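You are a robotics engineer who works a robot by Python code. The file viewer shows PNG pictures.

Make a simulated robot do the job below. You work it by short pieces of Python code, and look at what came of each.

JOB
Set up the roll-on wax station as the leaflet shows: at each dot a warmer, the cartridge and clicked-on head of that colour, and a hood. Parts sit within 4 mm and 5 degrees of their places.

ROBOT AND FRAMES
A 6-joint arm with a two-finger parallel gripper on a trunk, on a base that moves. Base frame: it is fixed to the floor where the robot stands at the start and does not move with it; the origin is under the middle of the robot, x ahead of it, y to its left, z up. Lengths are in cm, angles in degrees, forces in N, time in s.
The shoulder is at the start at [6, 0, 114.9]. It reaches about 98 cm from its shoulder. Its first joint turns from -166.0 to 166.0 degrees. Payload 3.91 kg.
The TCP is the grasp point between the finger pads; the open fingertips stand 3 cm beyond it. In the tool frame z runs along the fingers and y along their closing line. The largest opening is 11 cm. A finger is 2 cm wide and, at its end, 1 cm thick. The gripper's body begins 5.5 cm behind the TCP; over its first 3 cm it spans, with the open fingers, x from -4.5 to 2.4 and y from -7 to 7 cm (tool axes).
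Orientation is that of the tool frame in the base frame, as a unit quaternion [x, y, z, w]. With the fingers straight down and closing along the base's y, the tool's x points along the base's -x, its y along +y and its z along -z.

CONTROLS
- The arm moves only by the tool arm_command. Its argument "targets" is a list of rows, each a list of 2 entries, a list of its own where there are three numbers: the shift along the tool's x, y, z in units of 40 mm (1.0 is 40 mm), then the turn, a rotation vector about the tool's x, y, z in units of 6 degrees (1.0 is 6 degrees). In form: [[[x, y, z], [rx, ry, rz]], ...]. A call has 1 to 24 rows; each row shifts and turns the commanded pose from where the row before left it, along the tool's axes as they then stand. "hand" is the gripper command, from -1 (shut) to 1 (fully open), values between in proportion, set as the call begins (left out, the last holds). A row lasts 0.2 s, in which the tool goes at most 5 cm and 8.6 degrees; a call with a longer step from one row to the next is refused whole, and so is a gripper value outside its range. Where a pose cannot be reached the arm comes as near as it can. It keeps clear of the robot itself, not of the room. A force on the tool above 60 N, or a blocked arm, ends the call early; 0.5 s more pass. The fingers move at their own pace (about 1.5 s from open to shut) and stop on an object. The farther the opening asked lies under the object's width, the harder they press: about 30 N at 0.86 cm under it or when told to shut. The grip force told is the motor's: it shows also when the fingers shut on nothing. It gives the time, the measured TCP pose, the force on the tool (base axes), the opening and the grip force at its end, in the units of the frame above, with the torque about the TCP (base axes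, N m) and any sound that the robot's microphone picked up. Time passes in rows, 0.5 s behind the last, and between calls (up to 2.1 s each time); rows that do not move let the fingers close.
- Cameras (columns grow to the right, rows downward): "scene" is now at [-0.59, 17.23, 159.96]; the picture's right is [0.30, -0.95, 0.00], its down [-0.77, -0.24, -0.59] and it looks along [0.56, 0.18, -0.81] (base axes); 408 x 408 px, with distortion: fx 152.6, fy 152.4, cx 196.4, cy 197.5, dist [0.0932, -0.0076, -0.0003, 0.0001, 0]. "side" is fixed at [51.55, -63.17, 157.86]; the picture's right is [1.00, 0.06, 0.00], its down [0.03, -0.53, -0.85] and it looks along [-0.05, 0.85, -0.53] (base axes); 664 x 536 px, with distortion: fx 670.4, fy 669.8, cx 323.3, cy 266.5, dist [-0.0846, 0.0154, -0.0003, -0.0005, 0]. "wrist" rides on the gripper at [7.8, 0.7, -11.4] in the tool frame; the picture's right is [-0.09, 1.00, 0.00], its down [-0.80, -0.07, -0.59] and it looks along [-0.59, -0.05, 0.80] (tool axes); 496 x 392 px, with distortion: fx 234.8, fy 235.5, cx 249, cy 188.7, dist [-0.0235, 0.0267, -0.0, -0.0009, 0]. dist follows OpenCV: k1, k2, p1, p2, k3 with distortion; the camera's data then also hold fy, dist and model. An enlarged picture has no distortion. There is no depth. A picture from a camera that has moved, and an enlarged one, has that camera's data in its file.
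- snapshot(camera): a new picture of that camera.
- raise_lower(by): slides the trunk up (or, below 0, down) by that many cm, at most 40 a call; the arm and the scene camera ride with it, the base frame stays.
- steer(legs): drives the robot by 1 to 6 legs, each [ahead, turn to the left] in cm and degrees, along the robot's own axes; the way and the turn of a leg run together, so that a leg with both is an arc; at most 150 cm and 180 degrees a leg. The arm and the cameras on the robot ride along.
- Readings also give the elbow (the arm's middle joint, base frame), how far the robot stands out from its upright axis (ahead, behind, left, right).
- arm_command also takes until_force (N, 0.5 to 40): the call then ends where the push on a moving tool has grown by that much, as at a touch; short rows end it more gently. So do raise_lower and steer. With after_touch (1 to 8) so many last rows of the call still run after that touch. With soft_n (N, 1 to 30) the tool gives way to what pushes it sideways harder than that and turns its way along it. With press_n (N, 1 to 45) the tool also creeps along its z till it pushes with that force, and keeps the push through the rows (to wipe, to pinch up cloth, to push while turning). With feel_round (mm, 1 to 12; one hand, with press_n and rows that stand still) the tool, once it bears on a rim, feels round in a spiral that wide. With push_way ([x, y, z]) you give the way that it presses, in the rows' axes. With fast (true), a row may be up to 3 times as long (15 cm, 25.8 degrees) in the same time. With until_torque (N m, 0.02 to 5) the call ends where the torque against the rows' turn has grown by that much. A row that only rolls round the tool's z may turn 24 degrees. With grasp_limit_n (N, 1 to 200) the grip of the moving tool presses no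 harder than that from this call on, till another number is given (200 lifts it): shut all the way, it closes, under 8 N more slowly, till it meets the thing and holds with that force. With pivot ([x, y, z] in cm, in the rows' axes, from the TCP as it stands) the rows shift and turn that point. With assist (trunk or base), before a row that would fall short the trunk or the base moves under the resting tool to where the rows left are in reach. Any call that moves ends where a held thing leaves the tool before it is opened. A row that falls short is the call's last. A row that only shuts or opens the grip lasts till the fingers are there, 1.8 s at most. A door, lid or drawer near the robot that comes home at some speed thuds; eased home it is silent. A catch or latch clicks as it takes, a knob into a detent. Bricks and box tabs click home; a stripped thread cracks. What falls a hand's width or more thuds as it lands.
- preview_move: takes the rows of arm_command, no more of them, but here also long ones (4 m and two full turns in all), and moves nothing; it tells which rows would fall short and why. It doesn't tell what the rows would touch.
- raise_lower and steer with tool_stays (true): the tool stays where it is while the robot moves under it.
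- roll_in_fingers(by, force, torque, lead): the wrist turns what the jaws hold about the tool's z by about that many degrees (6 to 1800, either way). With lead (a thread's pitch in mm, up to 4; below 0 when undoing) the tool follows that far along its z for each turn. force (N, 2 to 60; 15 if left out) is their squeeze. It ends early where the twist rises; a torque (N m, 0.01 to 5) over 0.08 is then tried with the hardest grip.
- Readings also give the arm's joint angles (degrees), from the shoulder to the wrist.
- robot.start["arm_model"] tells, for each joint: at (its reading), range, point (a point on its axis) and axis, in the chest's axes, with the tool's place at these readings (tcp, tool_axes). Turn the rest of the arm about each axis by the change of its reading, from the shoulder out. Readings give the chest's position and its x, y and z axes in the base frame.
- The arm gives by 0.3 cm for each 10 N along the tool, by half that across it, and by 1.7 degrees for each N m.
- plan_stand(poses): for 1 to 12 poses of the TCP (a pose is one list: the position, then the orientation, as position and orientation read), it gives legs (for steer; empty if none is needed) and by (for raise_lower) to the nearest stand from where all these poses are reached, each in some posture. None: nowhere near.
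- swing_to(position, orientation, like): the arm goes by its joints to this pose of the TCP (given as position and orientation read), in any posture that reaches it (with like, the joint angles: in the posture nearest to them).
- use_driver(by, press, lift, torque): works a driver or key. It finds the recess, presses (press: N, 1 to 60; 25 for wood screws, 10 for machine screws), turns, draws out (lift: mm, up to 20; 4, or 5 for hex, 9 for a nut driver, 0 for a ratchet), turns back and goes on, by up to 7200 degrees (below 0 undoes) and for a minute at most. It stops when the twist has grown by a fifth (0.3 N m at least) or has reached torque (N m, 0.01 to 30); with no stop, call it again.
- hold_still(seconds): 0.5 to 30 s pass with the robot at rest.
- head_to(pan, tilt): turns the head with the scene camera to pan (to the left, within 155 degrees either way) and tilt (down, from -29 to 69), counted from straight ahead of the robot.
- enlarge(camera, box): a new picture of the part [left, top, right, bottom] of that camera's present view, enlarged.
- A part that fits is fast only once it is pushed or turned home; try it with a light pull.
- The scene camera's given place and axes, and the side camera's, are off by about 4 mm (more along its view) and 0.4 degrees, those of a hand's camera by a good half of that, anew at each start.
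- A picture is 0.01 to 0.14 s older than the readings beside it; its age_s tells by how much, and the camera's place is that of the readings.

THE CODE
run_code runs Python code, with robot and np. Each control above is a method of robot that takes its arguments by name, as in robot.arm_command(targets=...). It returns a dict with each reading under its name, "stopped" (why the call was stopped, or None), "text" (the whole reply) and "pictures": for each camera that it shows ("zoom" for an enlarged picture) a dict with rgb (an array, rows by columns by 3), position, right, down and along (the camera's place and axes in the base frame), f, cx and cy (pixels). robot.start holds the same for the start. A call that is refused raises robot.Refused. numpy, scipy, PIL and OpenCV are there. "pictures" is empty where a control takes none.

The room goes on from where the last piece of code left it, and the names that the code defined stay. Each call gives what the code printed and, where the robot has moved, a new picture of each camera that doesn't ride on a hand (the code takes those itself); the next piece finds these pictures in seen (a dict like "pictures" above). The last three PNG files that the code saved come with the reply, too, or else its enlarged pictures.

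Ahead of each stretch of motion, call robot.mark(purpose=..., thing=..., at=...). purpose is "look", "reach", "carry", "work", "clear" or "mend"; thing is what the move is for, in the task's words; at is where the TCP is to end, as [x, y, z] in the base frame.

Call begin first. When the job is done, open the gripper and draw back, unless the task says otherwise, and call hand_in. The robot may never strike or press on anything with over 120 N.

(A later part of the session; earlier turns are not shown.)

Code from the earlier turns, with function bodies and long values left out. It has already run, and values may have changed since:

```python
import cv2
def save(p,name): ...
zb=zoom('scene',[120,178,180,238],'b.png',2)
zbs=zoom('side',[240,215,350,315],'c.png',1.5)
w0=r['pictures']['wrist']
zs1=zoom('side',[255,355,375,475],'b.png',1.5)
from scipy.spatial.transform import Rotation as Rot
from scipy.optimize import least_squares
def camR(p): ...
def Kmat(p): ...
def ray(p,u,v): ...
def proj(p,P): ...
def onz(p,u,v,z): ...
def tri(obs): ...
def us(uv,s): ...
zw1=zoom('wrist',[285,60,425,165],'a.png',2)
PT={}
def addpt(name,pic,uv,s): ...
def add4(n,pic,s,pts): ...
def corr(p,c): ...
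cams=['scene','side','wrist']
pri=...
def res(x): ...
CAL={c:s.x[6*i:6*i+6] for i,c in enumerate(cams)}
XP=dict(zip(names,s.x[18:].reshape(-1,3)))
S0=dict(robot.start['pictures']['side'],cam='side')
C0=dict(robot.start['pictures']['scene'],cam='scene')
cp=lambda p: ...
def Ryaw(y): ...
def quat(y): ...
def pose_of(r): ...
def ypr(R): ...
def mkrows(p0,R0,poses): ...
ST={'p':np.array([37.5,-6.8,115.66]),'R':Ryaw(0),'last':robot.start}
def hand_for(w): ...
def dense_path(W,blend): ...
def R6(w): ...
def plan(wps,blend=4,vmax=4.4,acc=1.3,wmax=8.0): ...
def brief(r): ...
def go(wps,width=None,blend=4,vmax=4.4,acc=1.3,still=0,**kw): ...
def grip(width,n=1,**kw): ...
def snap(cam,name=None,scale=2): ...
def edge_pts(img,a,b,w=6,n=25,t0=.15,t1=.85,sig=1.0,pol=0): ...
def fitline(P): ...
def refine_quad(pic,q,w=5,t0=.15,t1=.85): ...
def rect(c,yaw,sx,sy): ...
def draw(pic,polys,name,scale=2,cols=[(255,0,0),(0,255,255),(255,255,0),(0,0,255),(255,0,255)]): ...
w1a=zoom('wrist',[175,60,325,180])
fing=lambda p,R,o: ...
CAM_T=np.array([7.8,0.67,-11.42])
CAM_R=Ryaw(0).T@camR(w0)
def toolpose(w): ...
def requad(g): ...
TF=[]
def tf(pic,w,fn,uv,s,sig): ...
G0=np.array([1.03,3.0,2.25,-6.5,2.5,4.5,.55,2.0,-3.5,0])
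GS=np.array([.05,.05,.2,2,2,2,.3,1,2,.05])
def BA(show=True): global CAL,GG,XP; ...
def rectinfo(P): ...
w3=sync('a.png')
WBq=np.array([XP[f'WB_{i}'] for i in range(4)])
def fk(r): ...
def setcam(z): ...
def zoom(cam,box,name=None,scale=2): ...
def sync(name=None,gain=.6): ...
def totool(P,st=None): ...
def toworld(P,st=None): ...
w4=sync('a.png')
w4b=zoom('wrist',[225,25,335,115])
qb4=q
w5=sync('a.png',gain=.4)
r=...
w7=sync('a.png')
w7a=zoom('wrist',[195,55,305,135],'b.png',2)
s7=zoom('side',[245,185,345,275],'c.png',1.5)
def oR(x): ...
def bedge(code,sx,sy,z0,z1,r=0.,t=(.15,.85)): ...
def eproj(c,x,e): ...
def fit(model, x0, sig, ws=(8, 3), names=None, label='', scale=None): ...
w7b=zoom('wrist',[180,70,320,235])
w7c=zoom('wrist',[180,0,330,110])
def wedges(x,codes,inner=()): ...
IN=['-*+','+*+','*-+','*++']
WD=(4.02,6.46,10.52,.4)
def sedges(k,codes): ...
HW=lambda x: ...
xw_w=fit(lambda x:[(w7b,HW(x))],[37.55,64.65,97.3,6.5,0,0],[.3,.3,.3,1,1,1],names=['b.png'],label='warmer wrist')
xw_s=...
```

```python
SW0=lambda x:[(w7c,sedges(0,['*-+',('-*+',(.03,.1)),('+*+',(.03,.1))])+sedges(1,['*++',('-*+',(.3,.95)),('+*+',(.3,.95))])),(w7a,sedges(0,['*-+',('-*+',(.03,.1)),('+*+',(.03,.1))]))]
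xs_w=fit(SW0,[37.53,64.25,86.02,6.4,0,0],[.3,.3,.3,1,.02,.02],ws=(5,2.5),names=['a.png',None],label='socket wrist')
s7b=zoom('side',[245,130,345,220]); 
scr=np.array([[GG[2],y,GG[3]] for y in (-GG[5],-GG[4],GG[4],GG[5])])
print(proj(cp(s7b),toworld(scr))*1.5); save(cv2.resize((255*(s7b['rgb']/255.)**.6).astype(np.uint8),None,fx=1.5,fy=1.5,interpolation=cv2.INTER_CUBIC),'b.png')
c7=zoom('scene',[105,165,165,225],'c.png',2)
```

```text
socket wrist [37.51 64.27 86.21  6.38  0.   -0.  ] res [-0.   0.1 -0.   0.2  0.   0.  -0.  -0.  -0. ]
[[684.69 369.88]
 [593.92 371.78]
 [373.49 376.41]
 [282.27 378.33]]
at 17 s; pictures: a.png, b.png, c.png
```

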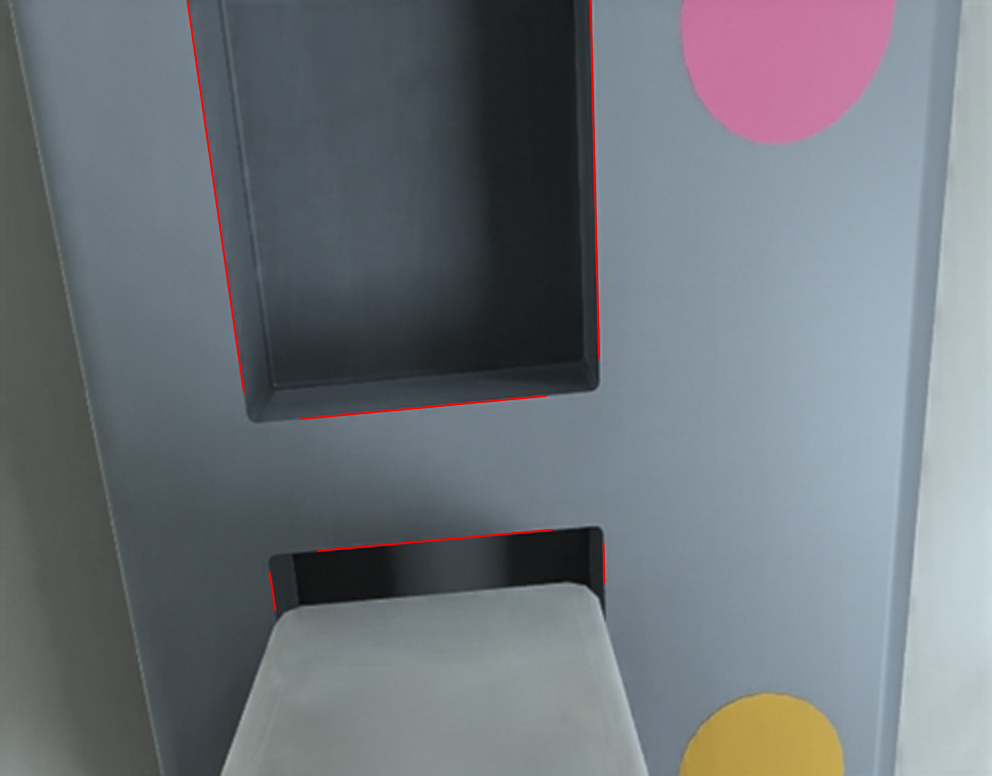

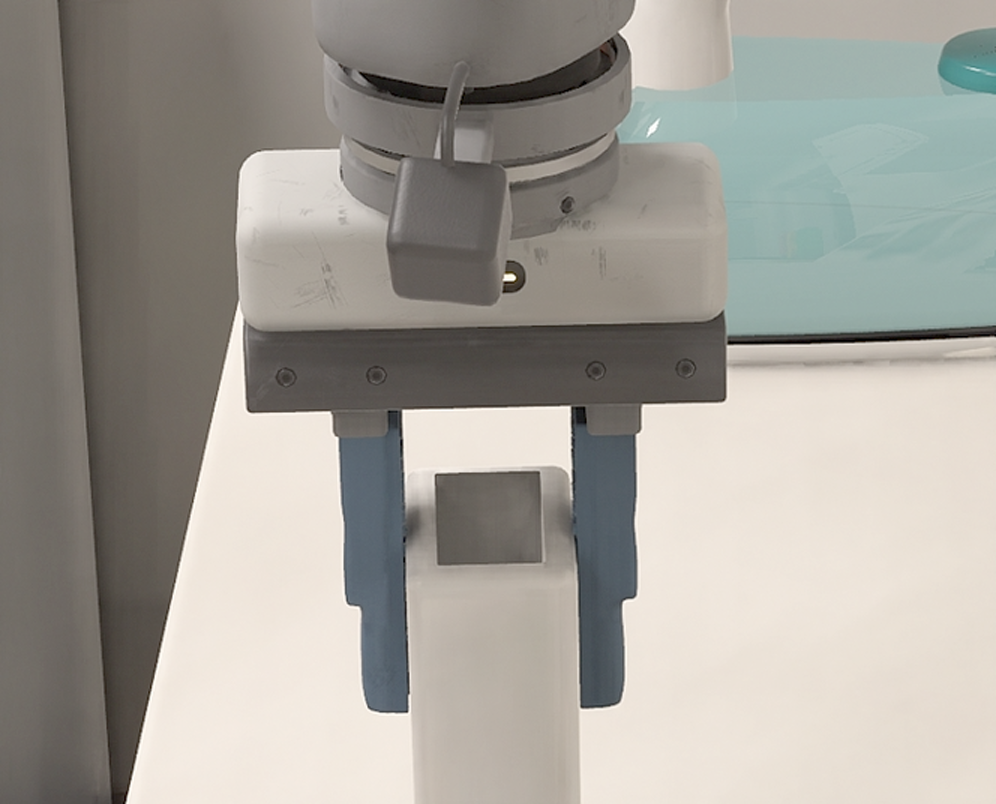

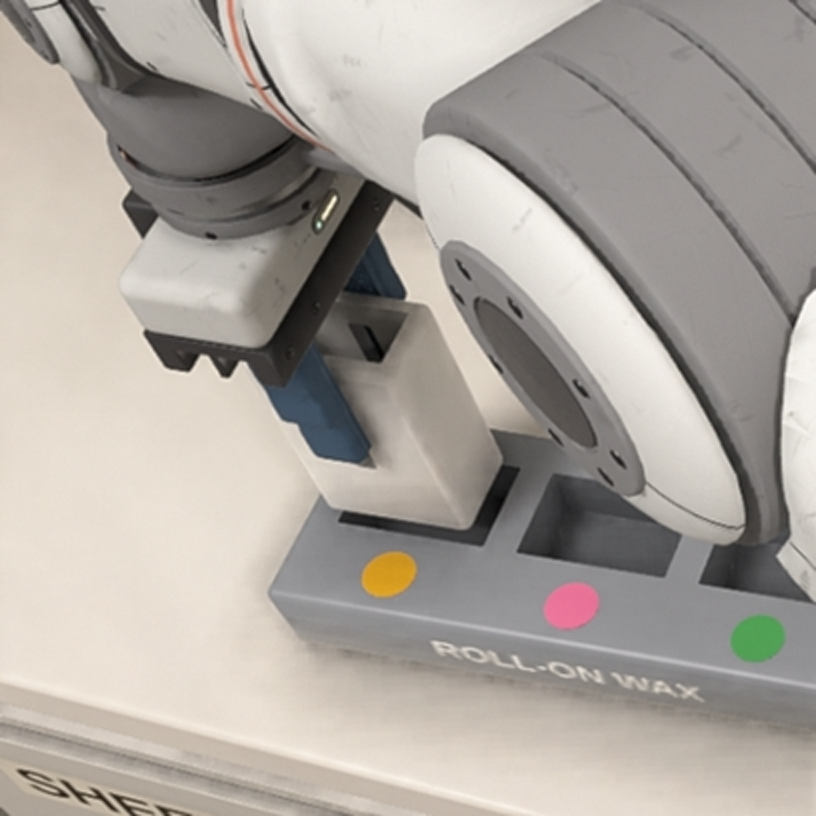

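```python
print(c7['position'],c7['along'],C0['position'],C0['along'])
def setcam(z):
    if z['cam']=='wrist':
        z.setdefault('raw',(np.array(z['position']),camR(z)))
        z['position']=ST['p']+ST['R']@CAM_T; z['right'],z['down'],z['along']=(ST['R']@CAM_R).T
    if z['cam']=='scene':
        if np.linalg.norm(z['position']-C0['position'])>.4: print('scene camera moved',z['position'])
        for k in ('position','right','down','along'): z[k]=C0[k]
    z['st']=(ST['p'].copy(),ST['R'].copy()); return z
setcam(c7)
def skey(p): return tuple(np.round(p,2))
Sq=[rect(xs_w[:3]+oR(xs_w)@[0,-8.03*k,0],xs_w[3],4.16,6.58) for k in range(2)]
q0=proj(cp(w7c),Sq[0]); q1=proj(cp(w7c),Sq[1])
add4('S0',w7c,1,[None,None,q0[2],q0[3]]); add4('S1',w7c,1,[q1[0],q1[1],None,None])
add4('WB',w4b,1,qb4)
add4('WB',w3,1,refine_quad(w3,proj(cp(w3),WBq),3)); add4('WB',w5,1,refine_quad(w5,proj(cp(w5),WBq),3))
addpt('T0',w4,(957,44),2); addpt('T1',w4,(411,51),2)
for k,sy,uv in [(5,-1,(685,368.5)),(4,-1,(595.5,370.5)),(4,1,(376,375)),(5,1,(286,377))]:
    tf(s7b,w7,lambda g,k=k,sy=sy:[g[2],sy*g[k],g[3]],uv,1.5,.6)
for k,sy,uv in [(5,1,(289,354)),(4,1,(315,309)),(4,-1,(377,205))]: tf(c7,w7,lambda g,k=k,sy=sy:[g[2],sy*g[k],g[3]],uv,2,1)
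def BA():
    global CAL,XP,GG,STC
    names=list(PT); X0=np.array([XP[n] if n in XP else tri(PT[n])[0] for n in names]); ng=len(G0)
    sts=sorted({skey(toolpose(p)[0]) for n in names for p,_,_ in PT[n] if p['cam']=='wrist'}|{skey(t[1][0]) for t in TF}); ns=6*len(sts)
    TP={id(p):toolpose(p) for p in [o[0] for n in names for o in PT[n]]+[t[0] for t in TF] if p['cam']=='wrist'}
    def res(x,dbg=False):
        C={c:x[6*i:6*i+6] for i,c in enumerate(cams)}; g=x[18:18+ng]; S=dict(zip(sts,x[18+ng:18+ng+ns].reshape(-1,6))); X=x[18+ng+ns:].reshape(-1,3)
        out=[C[c]/pri[c] for c in cams]+[(g-G0)/GS]+[s/np.array([.06,.06,.06,.07,.07,.07]) for s in S.values()]
        SR={k:Rot.from_rotvec(np.radians(s[3:])).as_matrix() for k,s in S.items()}
        def stc(p,R): k=skey(p); return p+S[k][:3],SR[k]@R
        cache={}
        def cc(p):
            if id(p) not in cache:
                q=p
                if p['cam']=='wrist':
                    a,R=stc(*TP[id(p)]); q=dict(p); q['position']=a+R@CAM_T; q['right'],q['down'],q['along']=(R@CAM_R).T
                cache[id(p)]=corr(q,C[p['cam']])
            return cache[id(p)]
        for n,P in zip(names,X):
            for p,u,v in PT[n]:
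                e=proj(cc(p),P)[0]-[u,v]; out.append(e/(0.5 if n[0] in 'SW' else 1 if n[0]=='T' else 3))
                if dbg and np.abs(e).max()>1.3: print(n,p['cam'],e)
        for pic,(p,R),fn,uv,sig in TF:
            p,R=stc(p,R); e=proj(cc(pic),p+R@np.array(fn(g)))[0]-uv; out.append(e/sig)
            if dbg and np.abs(e).max()>1.3: print('tool',pic['cam'],np.array(fn(g)),e)
        for k in 'SWCHT':
            zz=np.array([P[2] for n,P in zip(names,X) if n[0]==k]); out.append((zz-zz.mean())/0.02)
        return np.concatenate(out)
    s=least_squares(res,np.r_[np.concatenate([CAL[c] for c in cams]),GG,np.zeros(ns),X0.ravel()],max_nfev=10)
    res(s.x,True)
    CAL={c:s.x[6*i:6*i+6] for i,c in enumerate(cams)}; GG=s.x[18:18+ng]; print(CAL,GG,s.cost)
    print('sd',np.sqrt(np.diag(np.linalg.inv(s.jac.T@s.jac)))[:18])
    STC=dict(zip(sts,s.x[18+ng:18+ng+ns].reshape(-1,6)))
    for k,v in STC.items(): print(np.array(k),v)
    XP=dict(zip(names,s.x[18+ng+ns:].reshape(-1,3)))
    for g in sorted({n[:-2] for n in names if n.endswith('_3')}):
        P=np.array([XP[f'{g}_{i}'] for i in range(4)]); print(g,*rectinfo(P))
    print(XP['T0'],XP['T1'])
BA()
xs_w=fit(SW0,xs_w,[.3,.3,.3,1,.02,.02],label='socket wrist')
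xs_s=fit(lambda x:[(zbs,sum([sedges(k,IN) for k in range(3)],[])),(zb,sum([sedges(k,IN) for k in range(3)],[]))],xs_w,[.3,.3,.3,1,.02,.02],ws=(4,2),label='socket fixed')
xw_w=fit(lambda x:[(w7b,HW(x))],[37.55,64.65,97.3,6.5,0,0],[.3,.3,.3,1,1,1],label='warmer wrist')
xw_s=fit(lambda x:[(w7b,HW(x)),(s7,wedges(x,['*--',('--*',(.05,.55)),('+-*',(.05,.55))],['*-+'])),(s7b,wedges(x,[],IN)),(c7,wedges(x,['*--','-*-'],['*-+']))],xw_w,[.3,.3,.3,1,1,1],label='warmer all')
for x in (xw_w,xw_s): print('bottom',x[:3]+oR(x)@[0,0,-10.52],'tool',totool(x[:3]),totool(x[:3]+oR(x)@[0,0,-10.52]))
```

```text
[ -0.58  17.25 159.96] [ 0.56  0.18 -0.81] [ -0.59  17.23 159.96] [ 0.56  0.18 -0.81]
S0_3 scene [-1.89  0.61]
CG_0 scene [-0.48  2.23]
CG_3 scene [-0.56  2.19]
HA_1 side [-0.23  1.38]
HA_2 scene [-0.25 -2.34]
HB_0 scene [ 0.35 -1.83]
HB_2 wrist [-1.4  -0.27]
{'scene': array([ 0.54,  0.01,  0.04, -0.32,  0.12, -0.02]), 'side': array([-0.23, -0.06, -0.36,  0.03, -0.03,  0.12]), 'wrist': array([ 0.01, -0.12,  0.27, -0.03,  0.08, -0.36])} [ 0.96  2.99  2.29 -6.4   2.52  4.6   0.56  1.57 -4.8   0.06] 37.85321636710014
sd [0.14 0.1  0.1  0.06 0.09 0.05 0.1  0.11 0.14 0.05 0.05 0.05 0.02 0.04 0.07 0.08 0.07 0.06]
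[ 37.53  -6.84 115.69] [-0.01  0.07 -0.04 -0.01 -0.01  0.06]
[37.53 64.64 95.72] [ 0.01  0.03 -0.06  0.   -0.02  0.01]
[ 45.14   6.8  109.22] [ 0.05 -0.03  0.01  0.   -0.01  0.04]
[45.61  3.64 93.81] [-0.01 -0.02  0.02  0.   -0.    0.01]
[45.69  3.81 91.83] [ 0.   -0.02  0.04  0.01 -0.    0.01]
[45.89  3.83 98.93] [-0.04 -0.    0.02  0.    0.02 -0.09]
CG [59.45 31.66 94.95] size 1.68 4.27 yaw 4.5 5.3
CY [60.52 20.22 94.95] size 1.68 4.3 yaw 5.2 5.2
HA [48.19 32.06 88.67] size 3.26 5.81 yaw -3.7 -3.3
HB [51.06 19.33 88.67] size 3.27 5.82 yaw 5.8 5.3
S0 [37.54 64.3  86.16] size 4.13 6.55 yaw 6.6 6.6
S1 [38.44 56.37 86.16] size 4.14 6.53 yaw 6.6 6.5
S2 [39.34 48.42 86.16] size 4.14 6.55 yaw 6.5 6.5
WA [45.62  3.64 93.46] size 5.14 2.54 yaw 2.7 2.6
WB [42.18  9.71 93.46] size 5.15 2.55 yaw 13.5 13.3
WC [68.92 32.6  93.46] size 2.55 5.13 yaw 5.1 5.4
[35.78 35.61 82.97] [39.05  0.42 82.97]
socket wrist [37.53 64.3  86.18  6.37  0.   -0.  ] res [-0.   0.2  0.   0.   0.   0.  -0.  -0.   0. ]
socket fixed [37.53 64.38 86.13  6.46 -0.   -0.01] res [ 0.2 -0.5  0.2  0.5  0.2 -0.4 -0.   0.2  0.3 -0.2 -0.5 -0.   0.3  0.   0.   0.5  0.3  0.1 -0.2  0.3  0.3  0.  -0.5  0. ]
warmer wrist [37.56 64.69 97.29  6.44  0.2  -0.3 ] res [-0.1 -0.3  0.1 -0.1  2.  -0.1]
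warmer all [37.54 64.67 97.33  6.68  0.09 -0.2 ] res [ 0.  -0.2 -0.2 -0.   2.2  0.3 -0.2  0.6 -0.7  0.2  0.1 -1.4 -0.   0.1 -0.2 -0.2 -0.3]
bottom [37.52 64.63 86.77] tool [-0.05 -0.03 -1.57] [ 0.02 -0.01  8.95]
bottom [37.52 64.63 86.81] tool [-0.03 -0.01 -1.61] [ 0.03 -0.01  8.91]
at 17 s; pictures: none, as the robot has not moved
```

```python
HELD={}
def hold(x): HELD['p']=totool(x[:3]); HELD['R']=ST['R'].T@oR(x)
def toolfor(x):
    x=np.r_[x,np.zeros(6-len(x))]; R=oR(x)@HELD['R'].T; return np.r_[x[:3]-R@HELD['p'],ypr(R)]
hold((xw_w+xw_s)/2)
SO=[np.array([37.53,64.32]),np.array([38.44,56.37]),np.array([39.34,48.42])]; SY=6.5; SZ=86.16
o,d=ray(cp(zbs),*us((560,334),1.5)); P=o+d*(59.75-o[1])/d[1]; print('socket floor',P)
tg=toolfor([*SO[0],P[2]+10.5,SY]); print(tg)
robot.mark(purpose='carry',thing='warmer',at=tg[:3].tolist())
r=go([toolfor([*SO[0],SZ+10.5+.4,SY]),toolfor([*SO[0],P[2]+10.5-.15,SY])],blend=.15,vmax=.3,acc=.2,until_force=6)
w8=sync('a.png',gain=.4)
s8=zoom('side',[245,185,345,275],'c.png',1.5)
```

```text
socket floor [39.57 59.75 83.38]
[37.52 64.29 92.29 96.38 -0.01  0.34]
t 20.3 pos [37.46 64.29 92.22] ypr [96.32  0.09  0.24] F [0.6, 0.8, -0.8] T [0.03, 0.0, 0.0] open 3.96 grip 30.2 stop None | cmd [37.52 64.29 92.14] [96.38 -0.01  0.34]
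    {"joints allow a turn about the tool's z of": [200.0, -140.0]}
meas-cmd [-0.08 -0.    0.09] [ 0.02  0.13 -0.17] each [ 0.03  0.   -0.01] [-0.09  0.03 -0.04] [ 0.06 -0.03  0.06]
est [37.48 64.29 92.18] [96.39  0.07  0.24]
at 20 s; pictures: scene, side, a.png, c.png
```

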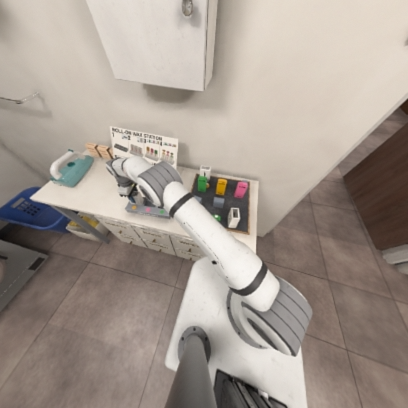

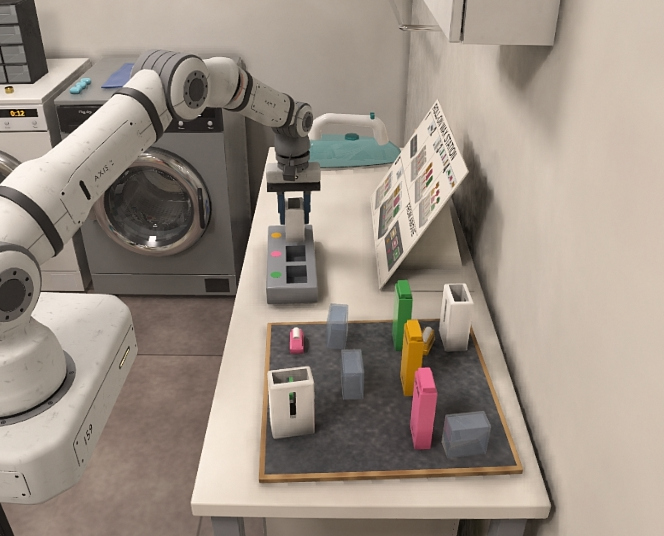

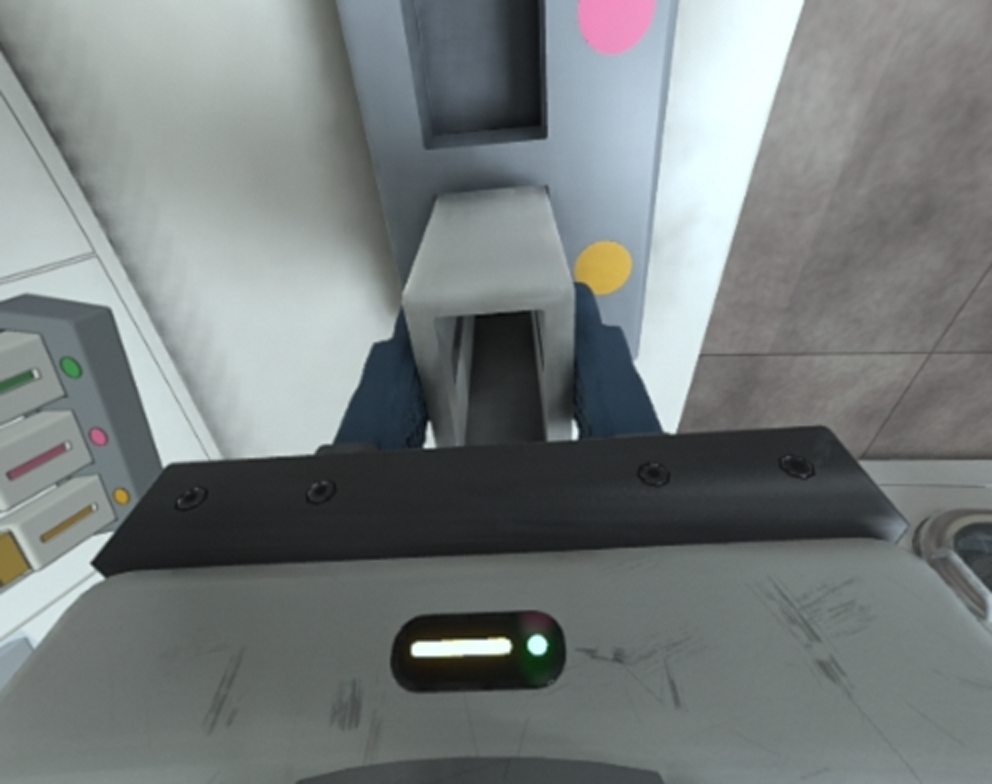

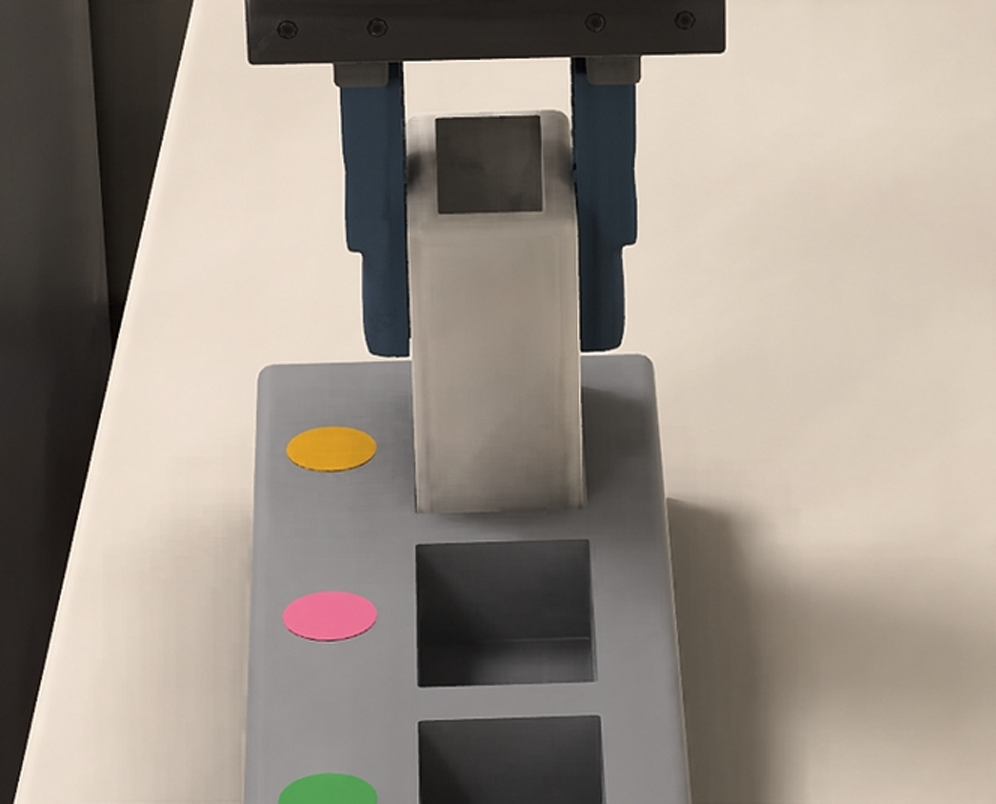

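```python
def cur(dx=0,dy=0,dz=0): return np.r_[ST['p']+[dx,dy,dz],ypr(ST['R'])]
r=go([cur(dz=-.5)],vmax=.12,acc=.12,until_force=4)
```

```text
t 21.6 pos [37.49 64.33 92.2 ] ypr [96.32  0.09  0.24] F [-0.5, -0.2, 1.2] T [0.03, 0.01, -0.03] open 3.96 grip 30.4 stop stopped in row 4: the force on the tool changed by as much as was asked; the commanded pose now lies on the row's line, as far along as the tool got | cmd [37.49 64.33 92.2 ] [96.32  0.09  0.24]
    {"joints allow a turn about the tool's z of": [200.0, -140.0], 'stopped in row 4': "the force on the tool changed by as much as was asked; the commanded pose now lies on the row's line, as far along as the tool got"}
at 22 s; pictures: scene, side
```

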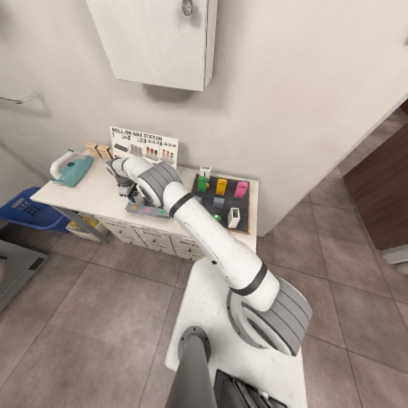

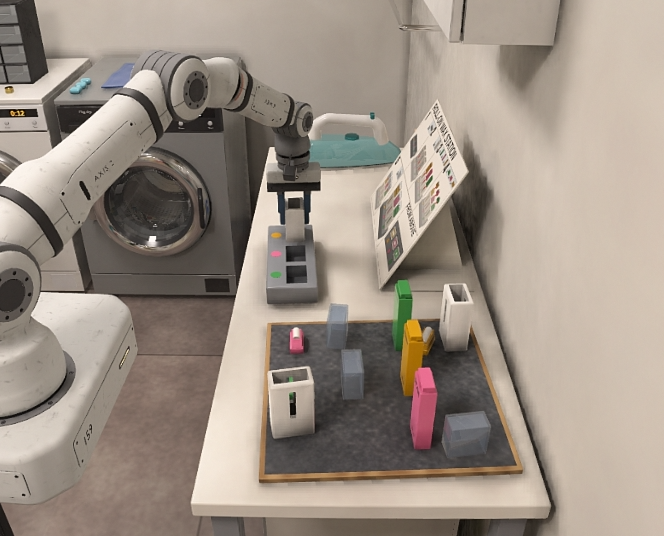

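```python
def brief(r):
    p,R=pose_of(r)
    print('t',r['clock'],'pos',p,'ypr',ypr(R),'F',r['ft_force'],'T',r['ft_torque'],'open',r['opening'],'grip',r['finger_force'],'stop',r['stopped'] and r['stopped'][:70])
    std={'stopped','text','clock','position','orientation','ft_force','ft_torque','opening','finger_force','joint angles','elbow','trunk travel left (down, up)','robot x, y, heading','stands out','chest position','chest axes','head pan, tilt','pictures',"joints allow a turn about the tool's z of"}
    ex={k:v for k,v in r.items() if k not in std and not k.startswith('stopped')}
    if ex: print('   ',ex)
Z6=[[0,0,0],[0,0,0]]
def go(wps,width=None,blend=4,vmax=4.4,acc=1.0,still=0,wait=0,**kw):
    T=plan(wps,blend,vmax,acc); poses=[(t[:3],R6(t)) for t in T]
    rows=[Z6]*wait+mkrows(ST['p'],ST['R'],poses)+[Z6]*still
    if width is not None: kw['hand']=hand_for(width)
    if len(rows)>24: print('rows',len(rows))
    for i in range(0,len(rows),24):
        r=robot.arm_command(targets=rows[i:i+24],**kw); ST['last']=r
        if r['stopped']:
            p,R=pose_of(r); brief(r)
            if "row's line" in r['stopped']:
                k=np.argmin(np.linalg.norm(T[:,:3]-p,axis=1)); ST['p']=np.r_[T[k,:2],p[2]]; ST['R']=poses[k][1]
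            else:
                ST['p'],ST['R']=p,R
            if 'until_force' not in kw: raise RuntimeError(r['stopped'])
            return r
    ST['p'],ST['R']=poses[-1]; brief(r); return r
def around(cam,P,m=8,name=None,minsz=0):
    ref={'side':S0,'scene':C0}.get(cam) or setcam(dict(w0))
    q=proj(cp(ref),P); lo=q.min(0)-m; hi=q.max(0)+m; c=(lo+hi)/2; h=np.maximum((hi-lo)/2,minsz/2); H,W=ref['rgb'].shape[:2]
    lo=np.maximum(c-h,0); hi=np.minimum(c+h,[W,H])
    return zoom(cam,[*lo,*hi],name,1.5 if cam=='side' else 2)
def box(x,sx,sy,h): return np.vstack([rect(x[:3],x[3],sx,sy),rect(np.array(x[:3])-[0,0,h],x[3],sx,sy)])
robot.mark(purpose='clear',thing='warmer',at=[37.5,64.3,98.5])
r=go([[37.5,64.3,98.5,96.4]],width=5.6,wait=2,vmax=3)
w9=sync(); x0=np.array([*SO[0],93.8,SY,0,0]); w9a=around('wrist',rect(x0[:3],SY,4,6.5))
W_0=fit(lambda x:[(w9a,wedges(x,[],IN))],x0,[.3,.3,.3,2,.02,.02],names=['b.png'],label='seated warmer 0')
robot.mark(purpose='reach',thing='warmer',at=[42.18,9.71,91.85])
r=go([[38.5,54,102,82],[42.18,14,102,15],[42.18,9.71,98,13.4]],blend=6)
w10=sync(); x0=np.array([42.18,9.71,93.46,13.4-90,0,0]); w10a=around('wrist',box(x0,4,6.5,10.5))
xb=fit(lambda x:[(w10a,wedges(x,['*--','--*','+-*'],IN))],x0,[.3,.3,.3,2,.05,.05],names=['a.png'],label='WB')
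```

```text
t 23.7 pos [37.51 64.36 98.4 ] ypr [96.32  0.09  0.24] F [0.5, -0.8, 0.9] T [0.01, 0.04, -0.02] open 5.54 grip 0.1 stop None
meas-cmd [ 0.1  -0.02 -0.1 ] [0.02 0.08 0.19] each [-0.09  0.08 -0.  ] [ 0.06 -0.03 -0.05] [ 0.03 -0.05  0.06]
est [37.56 64.29 98.44] [96.41  0.06  0.15]
seated warmer 0 [37.48 64.32 93.8   6.48  0.   -0.  ] res [-0.3 -0.  -0.  -0. ]
t 27.6 pos [42.16  9.66 98.13] ypr [13.44 -0.25 -0.2 ] F [0.5, 0.8, -0.4] T [-0.01, -0.01, 0.0] open 5.54 grip 0.0 stop None
meas-cmd [-0.05 -0.09  0.14] [ 0.04 -0.28 -0.24] each [ 0.03  0.04 -0.01] [-0.05 -0.04 -0.11] [ 0.01 -0.01  0.13]
est [42.15  9.65 98.09] [13.43 -0.23 -0.19]
WB [ 42.27   9.74  93.3  -76.62   0.    -0.  ] res [ 0.  -0.   0.  -0.3  0.  -0.1 -0. ]
at 28 s; pictures: scene, side, b.png, a.png
```

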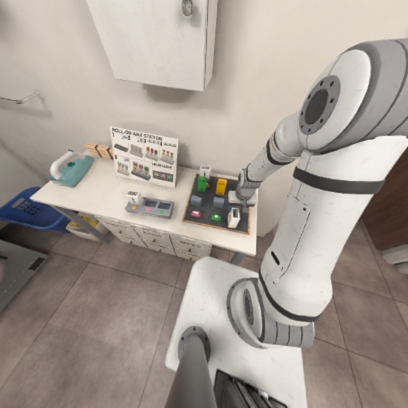

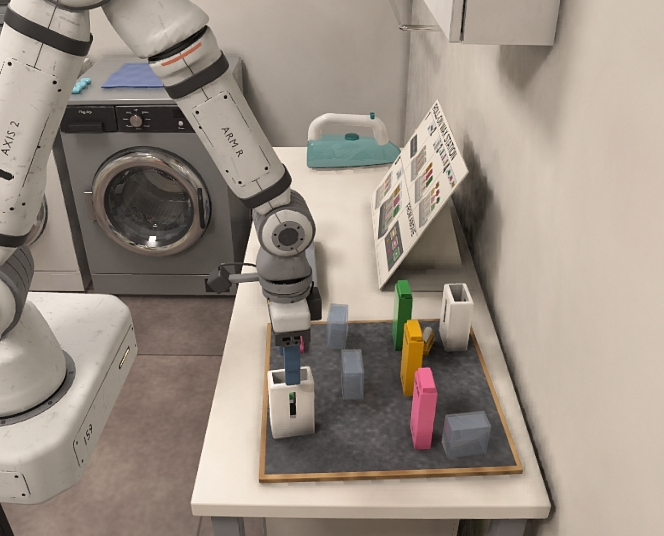

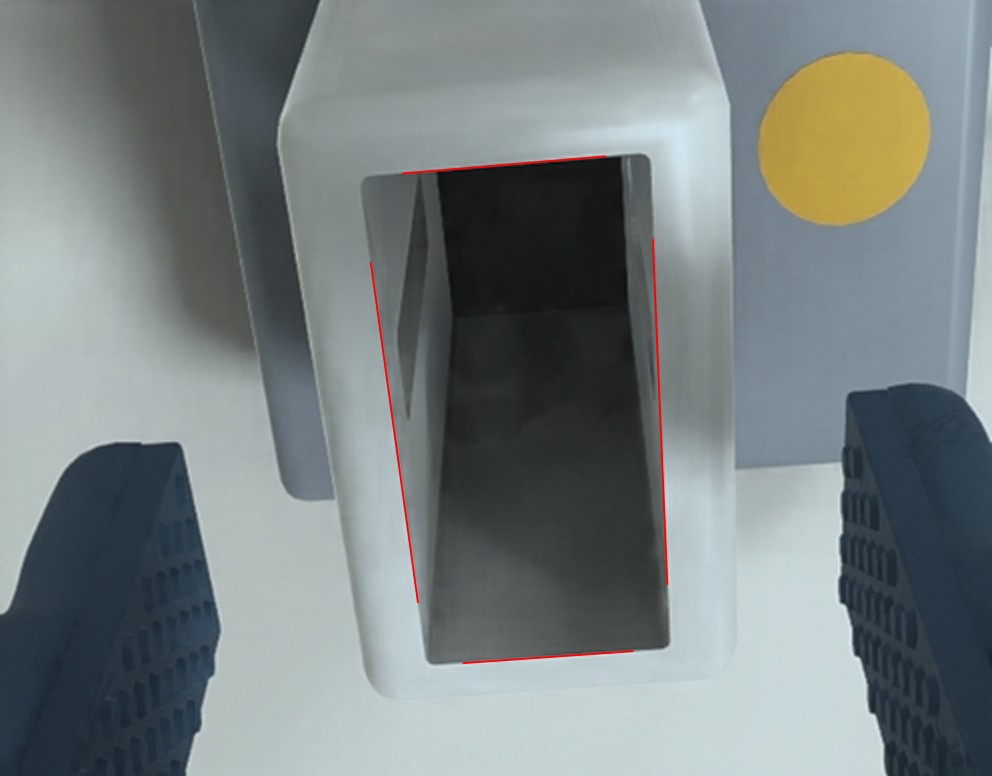

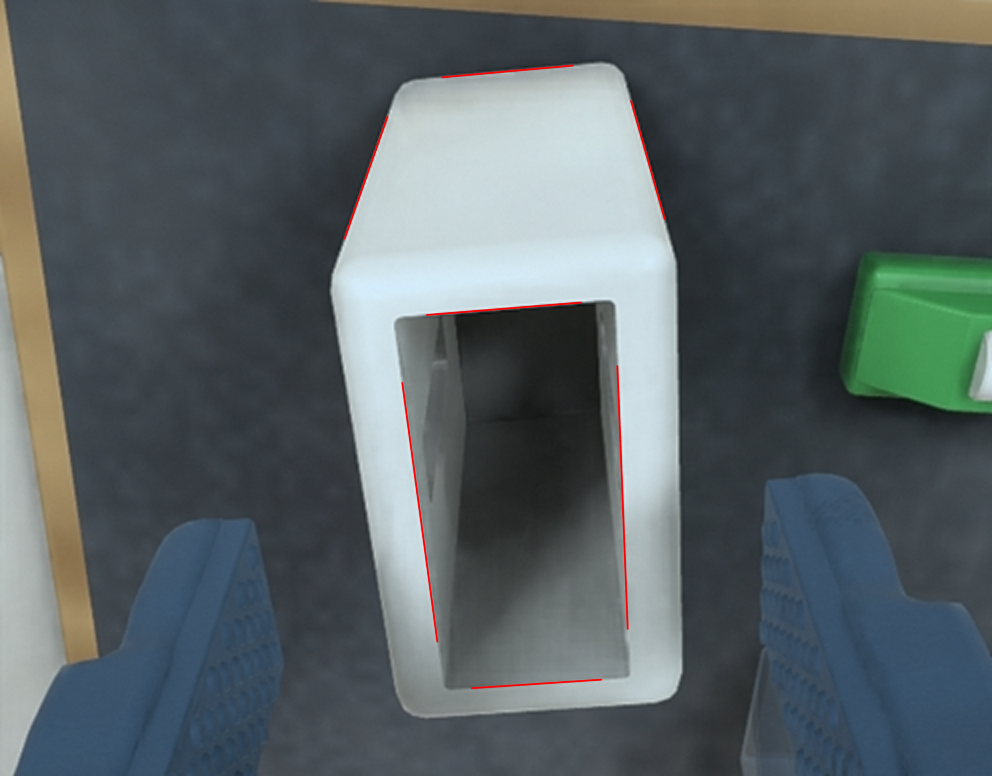

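```python
r=go([[42.22,9.73,96,13.4],[42.22,9.73,91.8,13.4]],blend=1,vmax=2.2,acc=.8)
r=grip(0,n=2); assert 3.7<r['opening']<4.2
hold(np.array([42.22,9.73,93.4,13.4-90,0,0]))
robot.mark(purpose='carry',thing='warmer',at=[*SO[1],92.2])
r=go([[42.22,9.73,99,13.4],[39.6,46,99,86],[*SO[1],98.5,96.5],[*SO[1],95.75,96.5]],blend=[4,6,2.5],acc=.6)
w11=sync()
def meas_warmer(k):
    global xs_w,xw
    wb=zoom('wrist',[180,70,320,235]); wa=zoom('wrist',[195,55,305,135]); wc=zoom('wrist',[180,0,330,110]); s=around('side',box([*SO[k],98,SY],4,6.5,12),minsz=90)
    nb=sedges(1,['*++',('-*+',(.3,.95)),('+*+',(.3,.95))]) if k<2 else []
    near=sedges(0,['*-+',('-*+',(.03,.1)),('+*+',(.03,.1))])
    xs_w=fit(lambda x:[(wc,near+nb),(wa,near)],[*SO[k],SZ,SY,0,0],[.3,.3,.1,.3,.02,.02],ws=(6,2.5),names=[None,'a.png'],label='socket wrist')
    x0=np.r_[toworld(HELD['p']),Rot.from_matrix(ST['R']@HELD['R']).as_euler('zyx',degrees=True)]
    xw=fit(lambda x:[(wb,HW(x))],x0,[.3,.3,.1,1,.4,.4],ws=(6,2.5),names=['b.png'],label='warmer wrist')
    x2=fit(lambda x:[(wb,HW(x)),(s,wedges(x,['*--',('--*',(.05,.55)),('+-*',(.05,.55))],['*-+']))],xw,[.3,.3,.3,1,1,1],ws=(4,2),names=[None,'c.png'],label='warmer both')
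    for x in (xw,x2): print('bottom',x[:3]+oR(x)@[0,0,-10.52],'tool',totool(x[:3]))
meas_warmer(1)
```

```text
t 29.1 pos [42.35  9.75 92.03] ypr [13.44 -0.01 -0.11] F [0.0, 0.5, 1.0] T [-0.02, 0.0, -0.01] open 5.54 grip 0.0 stop None
t 30.3 pos [42.32  9.74 92.  ] ypr [13.44 -0.01 -0.11] F [1.0, -0.5, 0.2] T [-0.02, 0.01, -0.01] open 3.99 grip 29.8 stop None
    {'mean force': [0.16, 0.0, 0.41]}
t 35.0 pos [38.38 56.45 95.96] ypr [96.65  0.24 -0.09] F [0.2, -0.2, -1.8] T [0.04, 0.0, -0.01] open 3.99 grip 29.6 stop None
meas-cmd [-0.05  0.07  0.22] [ 0.12  0.25 -0.08] each [-0.01  0.01 -0.01] [-0.08  0.   -0.03] [ 0.09 -0.01  0.04]
est [38.41 56.41 95.88] [96.59  0.2  -0.07]
socket wrist [38.37 56.34 86.15  6.29 -0.    0.  ] res [-0.1 -0.2 -0.1  0.2 -0.2 -0.2 -0.2 -0.4 -0.4]
warmer wrist [38.46 56.3  97.38  6.35  0.37  0.05] res [-0.   0.  -0.2  0.2  2.2 -0.2]
warmer both [38.43 56.28 97.43  6.61 -0.16  0.17] res [ 0.  -1.  -1.8  0.   0.1  0.1 -0.2  0.9  0.8  0. ]
bottom [38.39 56.31 86.86] tool [ 0.12 -0.03 -1.49]
bottom [38.46 56.31 86.91] tool [ 0.14 -0.   -1.54]
at 35 s; pictures: scene, side, a.png, b.png, c.png
```

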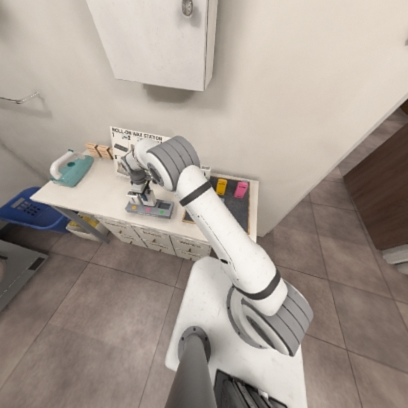

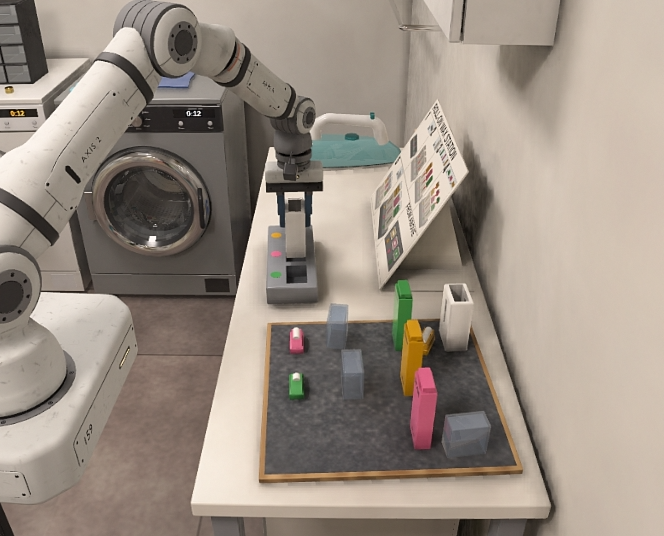

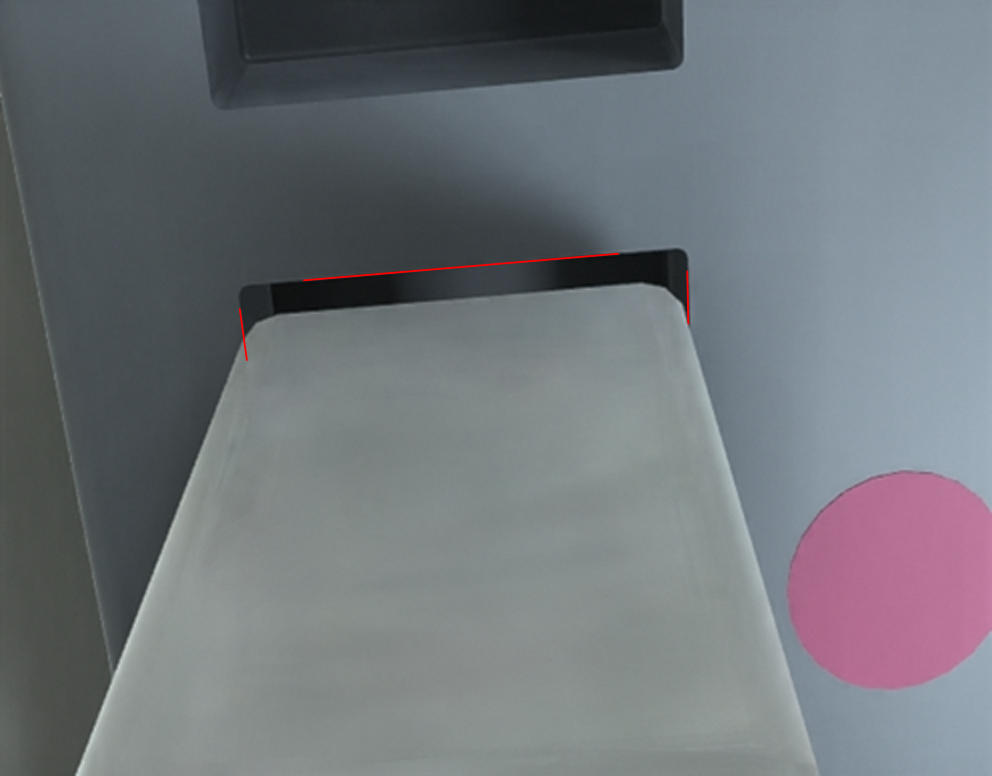

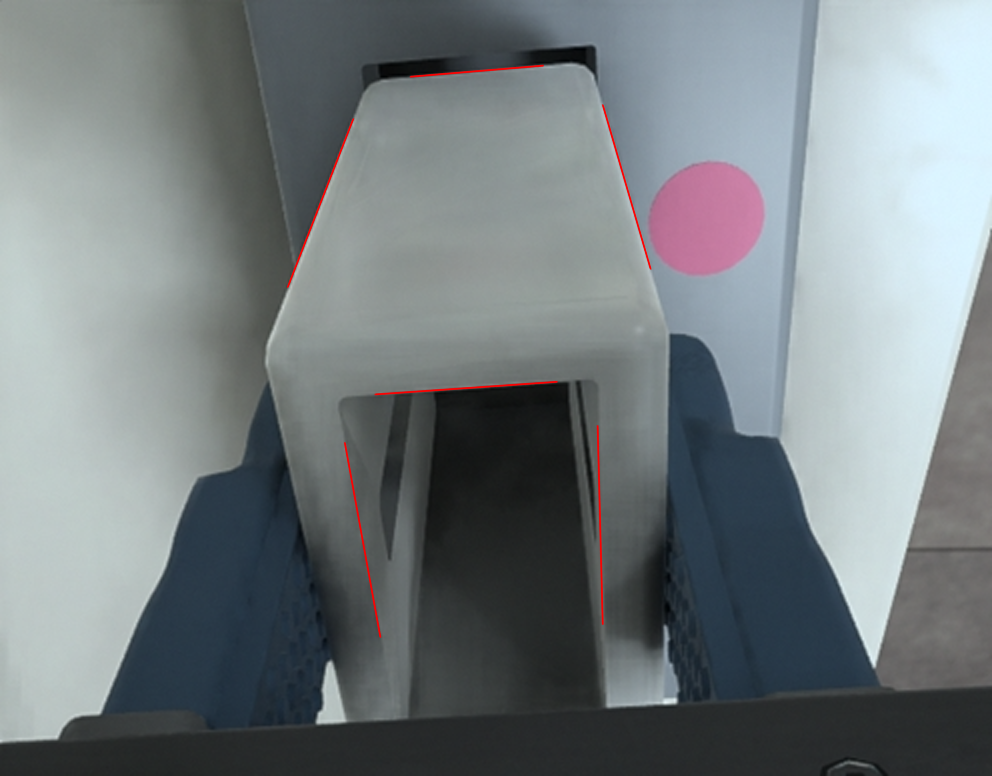

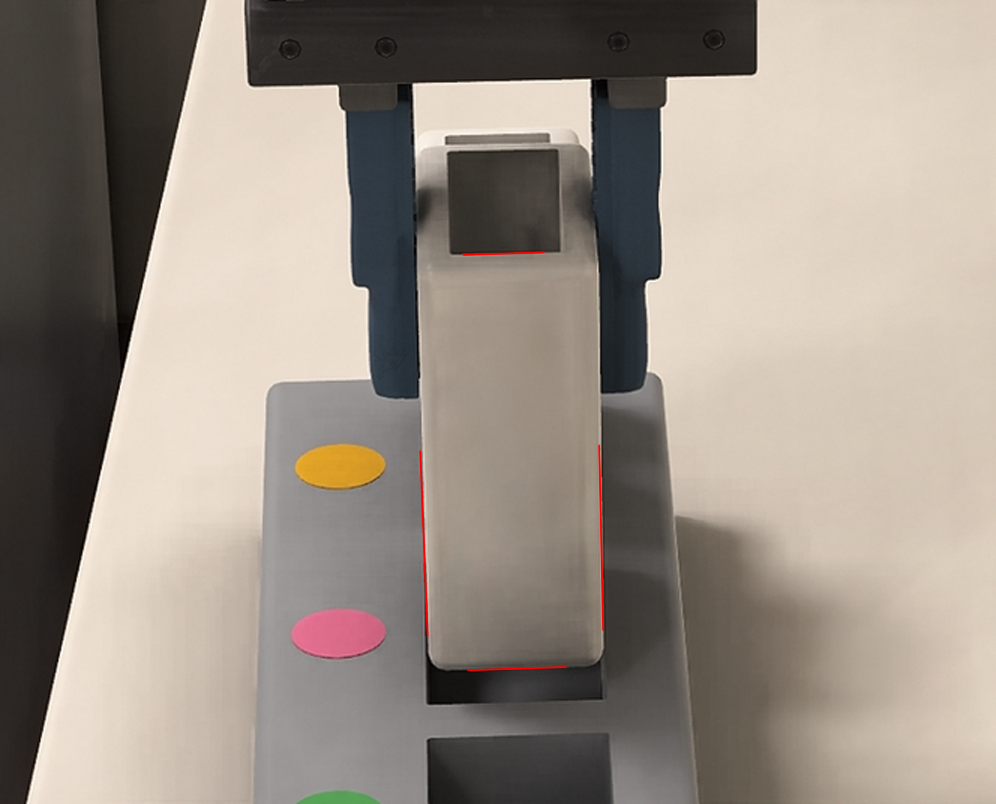

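```python
xw[0]-=.04; xw[4]=.15; hold(xw); t=[xs_w[0],xs_w[1]]
r=go([toolfor([*t,SZ+10.5+.4,6.35]),toolfor([*t,93.8-.35,6.35])],blend=.15,vmax=.35,acc=.12,until_force=4)
print(toworld(HELD['p']))
```

```text
t 36.8 pos [38.44 56.53 94.82] ypr [96.65 -0.33 -0.14] F [-1.9, 0.3, -0.3] T [-0.05, 0.03, -0.02] open 3.99 grip 29.4 stop stopped in row 7: the force on the tool changed by as much as was aske
[38.37 56.34 96.31]
at 37 s; pictures: scene, side
```

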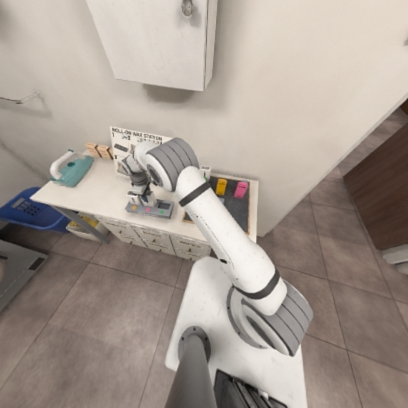

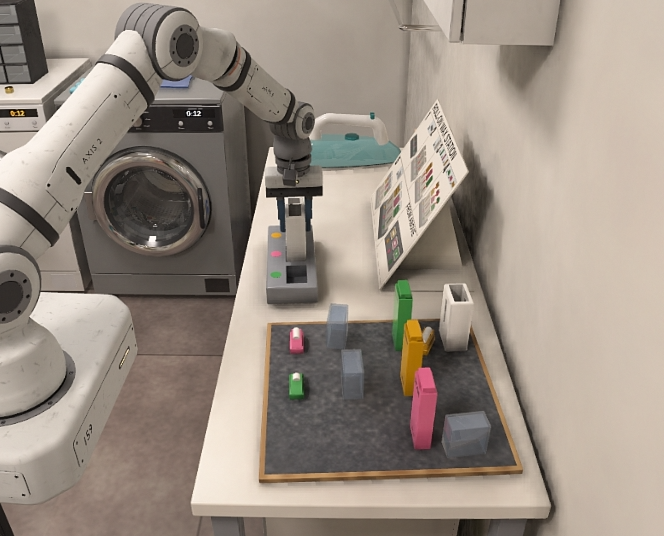

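```python
w12=sync(); meas_warmer(1)
```

```text
meas-cmd [0.1  0.08 0.02] [-0.   -0.29 -0.03] each [-0.04 -0.   -0.02] [-0.    0.09 -0.01] [ 0.04 -0.09  0.03]
est [38.43 56.5  94.83] [96.59 -0.18 -0.15]
socket wrist [38.37 56.42 86.24  6.32 -0.    0.  ] res [-0.3  0.1  1.3  2.3  0.  -0.4 -0.4 -0.1  0.7]
warmer wrist [38.48 56.4  96.3   6.26 -0.01 -0.06] res [ 0.  -0.2 -0.  -0.   1.7 -0.1]
warmer both [38.45 56.38 96.35  6.64 -0.39  0.12] res [ 0.4 -1.  -1.1 -0.2  1.1  0.  -1.8  0.7  0.8  0.7]
bottom [38.48 56.39 85.78] tool [ 0.1  -0.04 -1.47]
bottom [38.53 56.4  85.83] tool [ 0.13 -0.01 -1.52]
at 37 s; pictures: a.png, b.png, c.png
```

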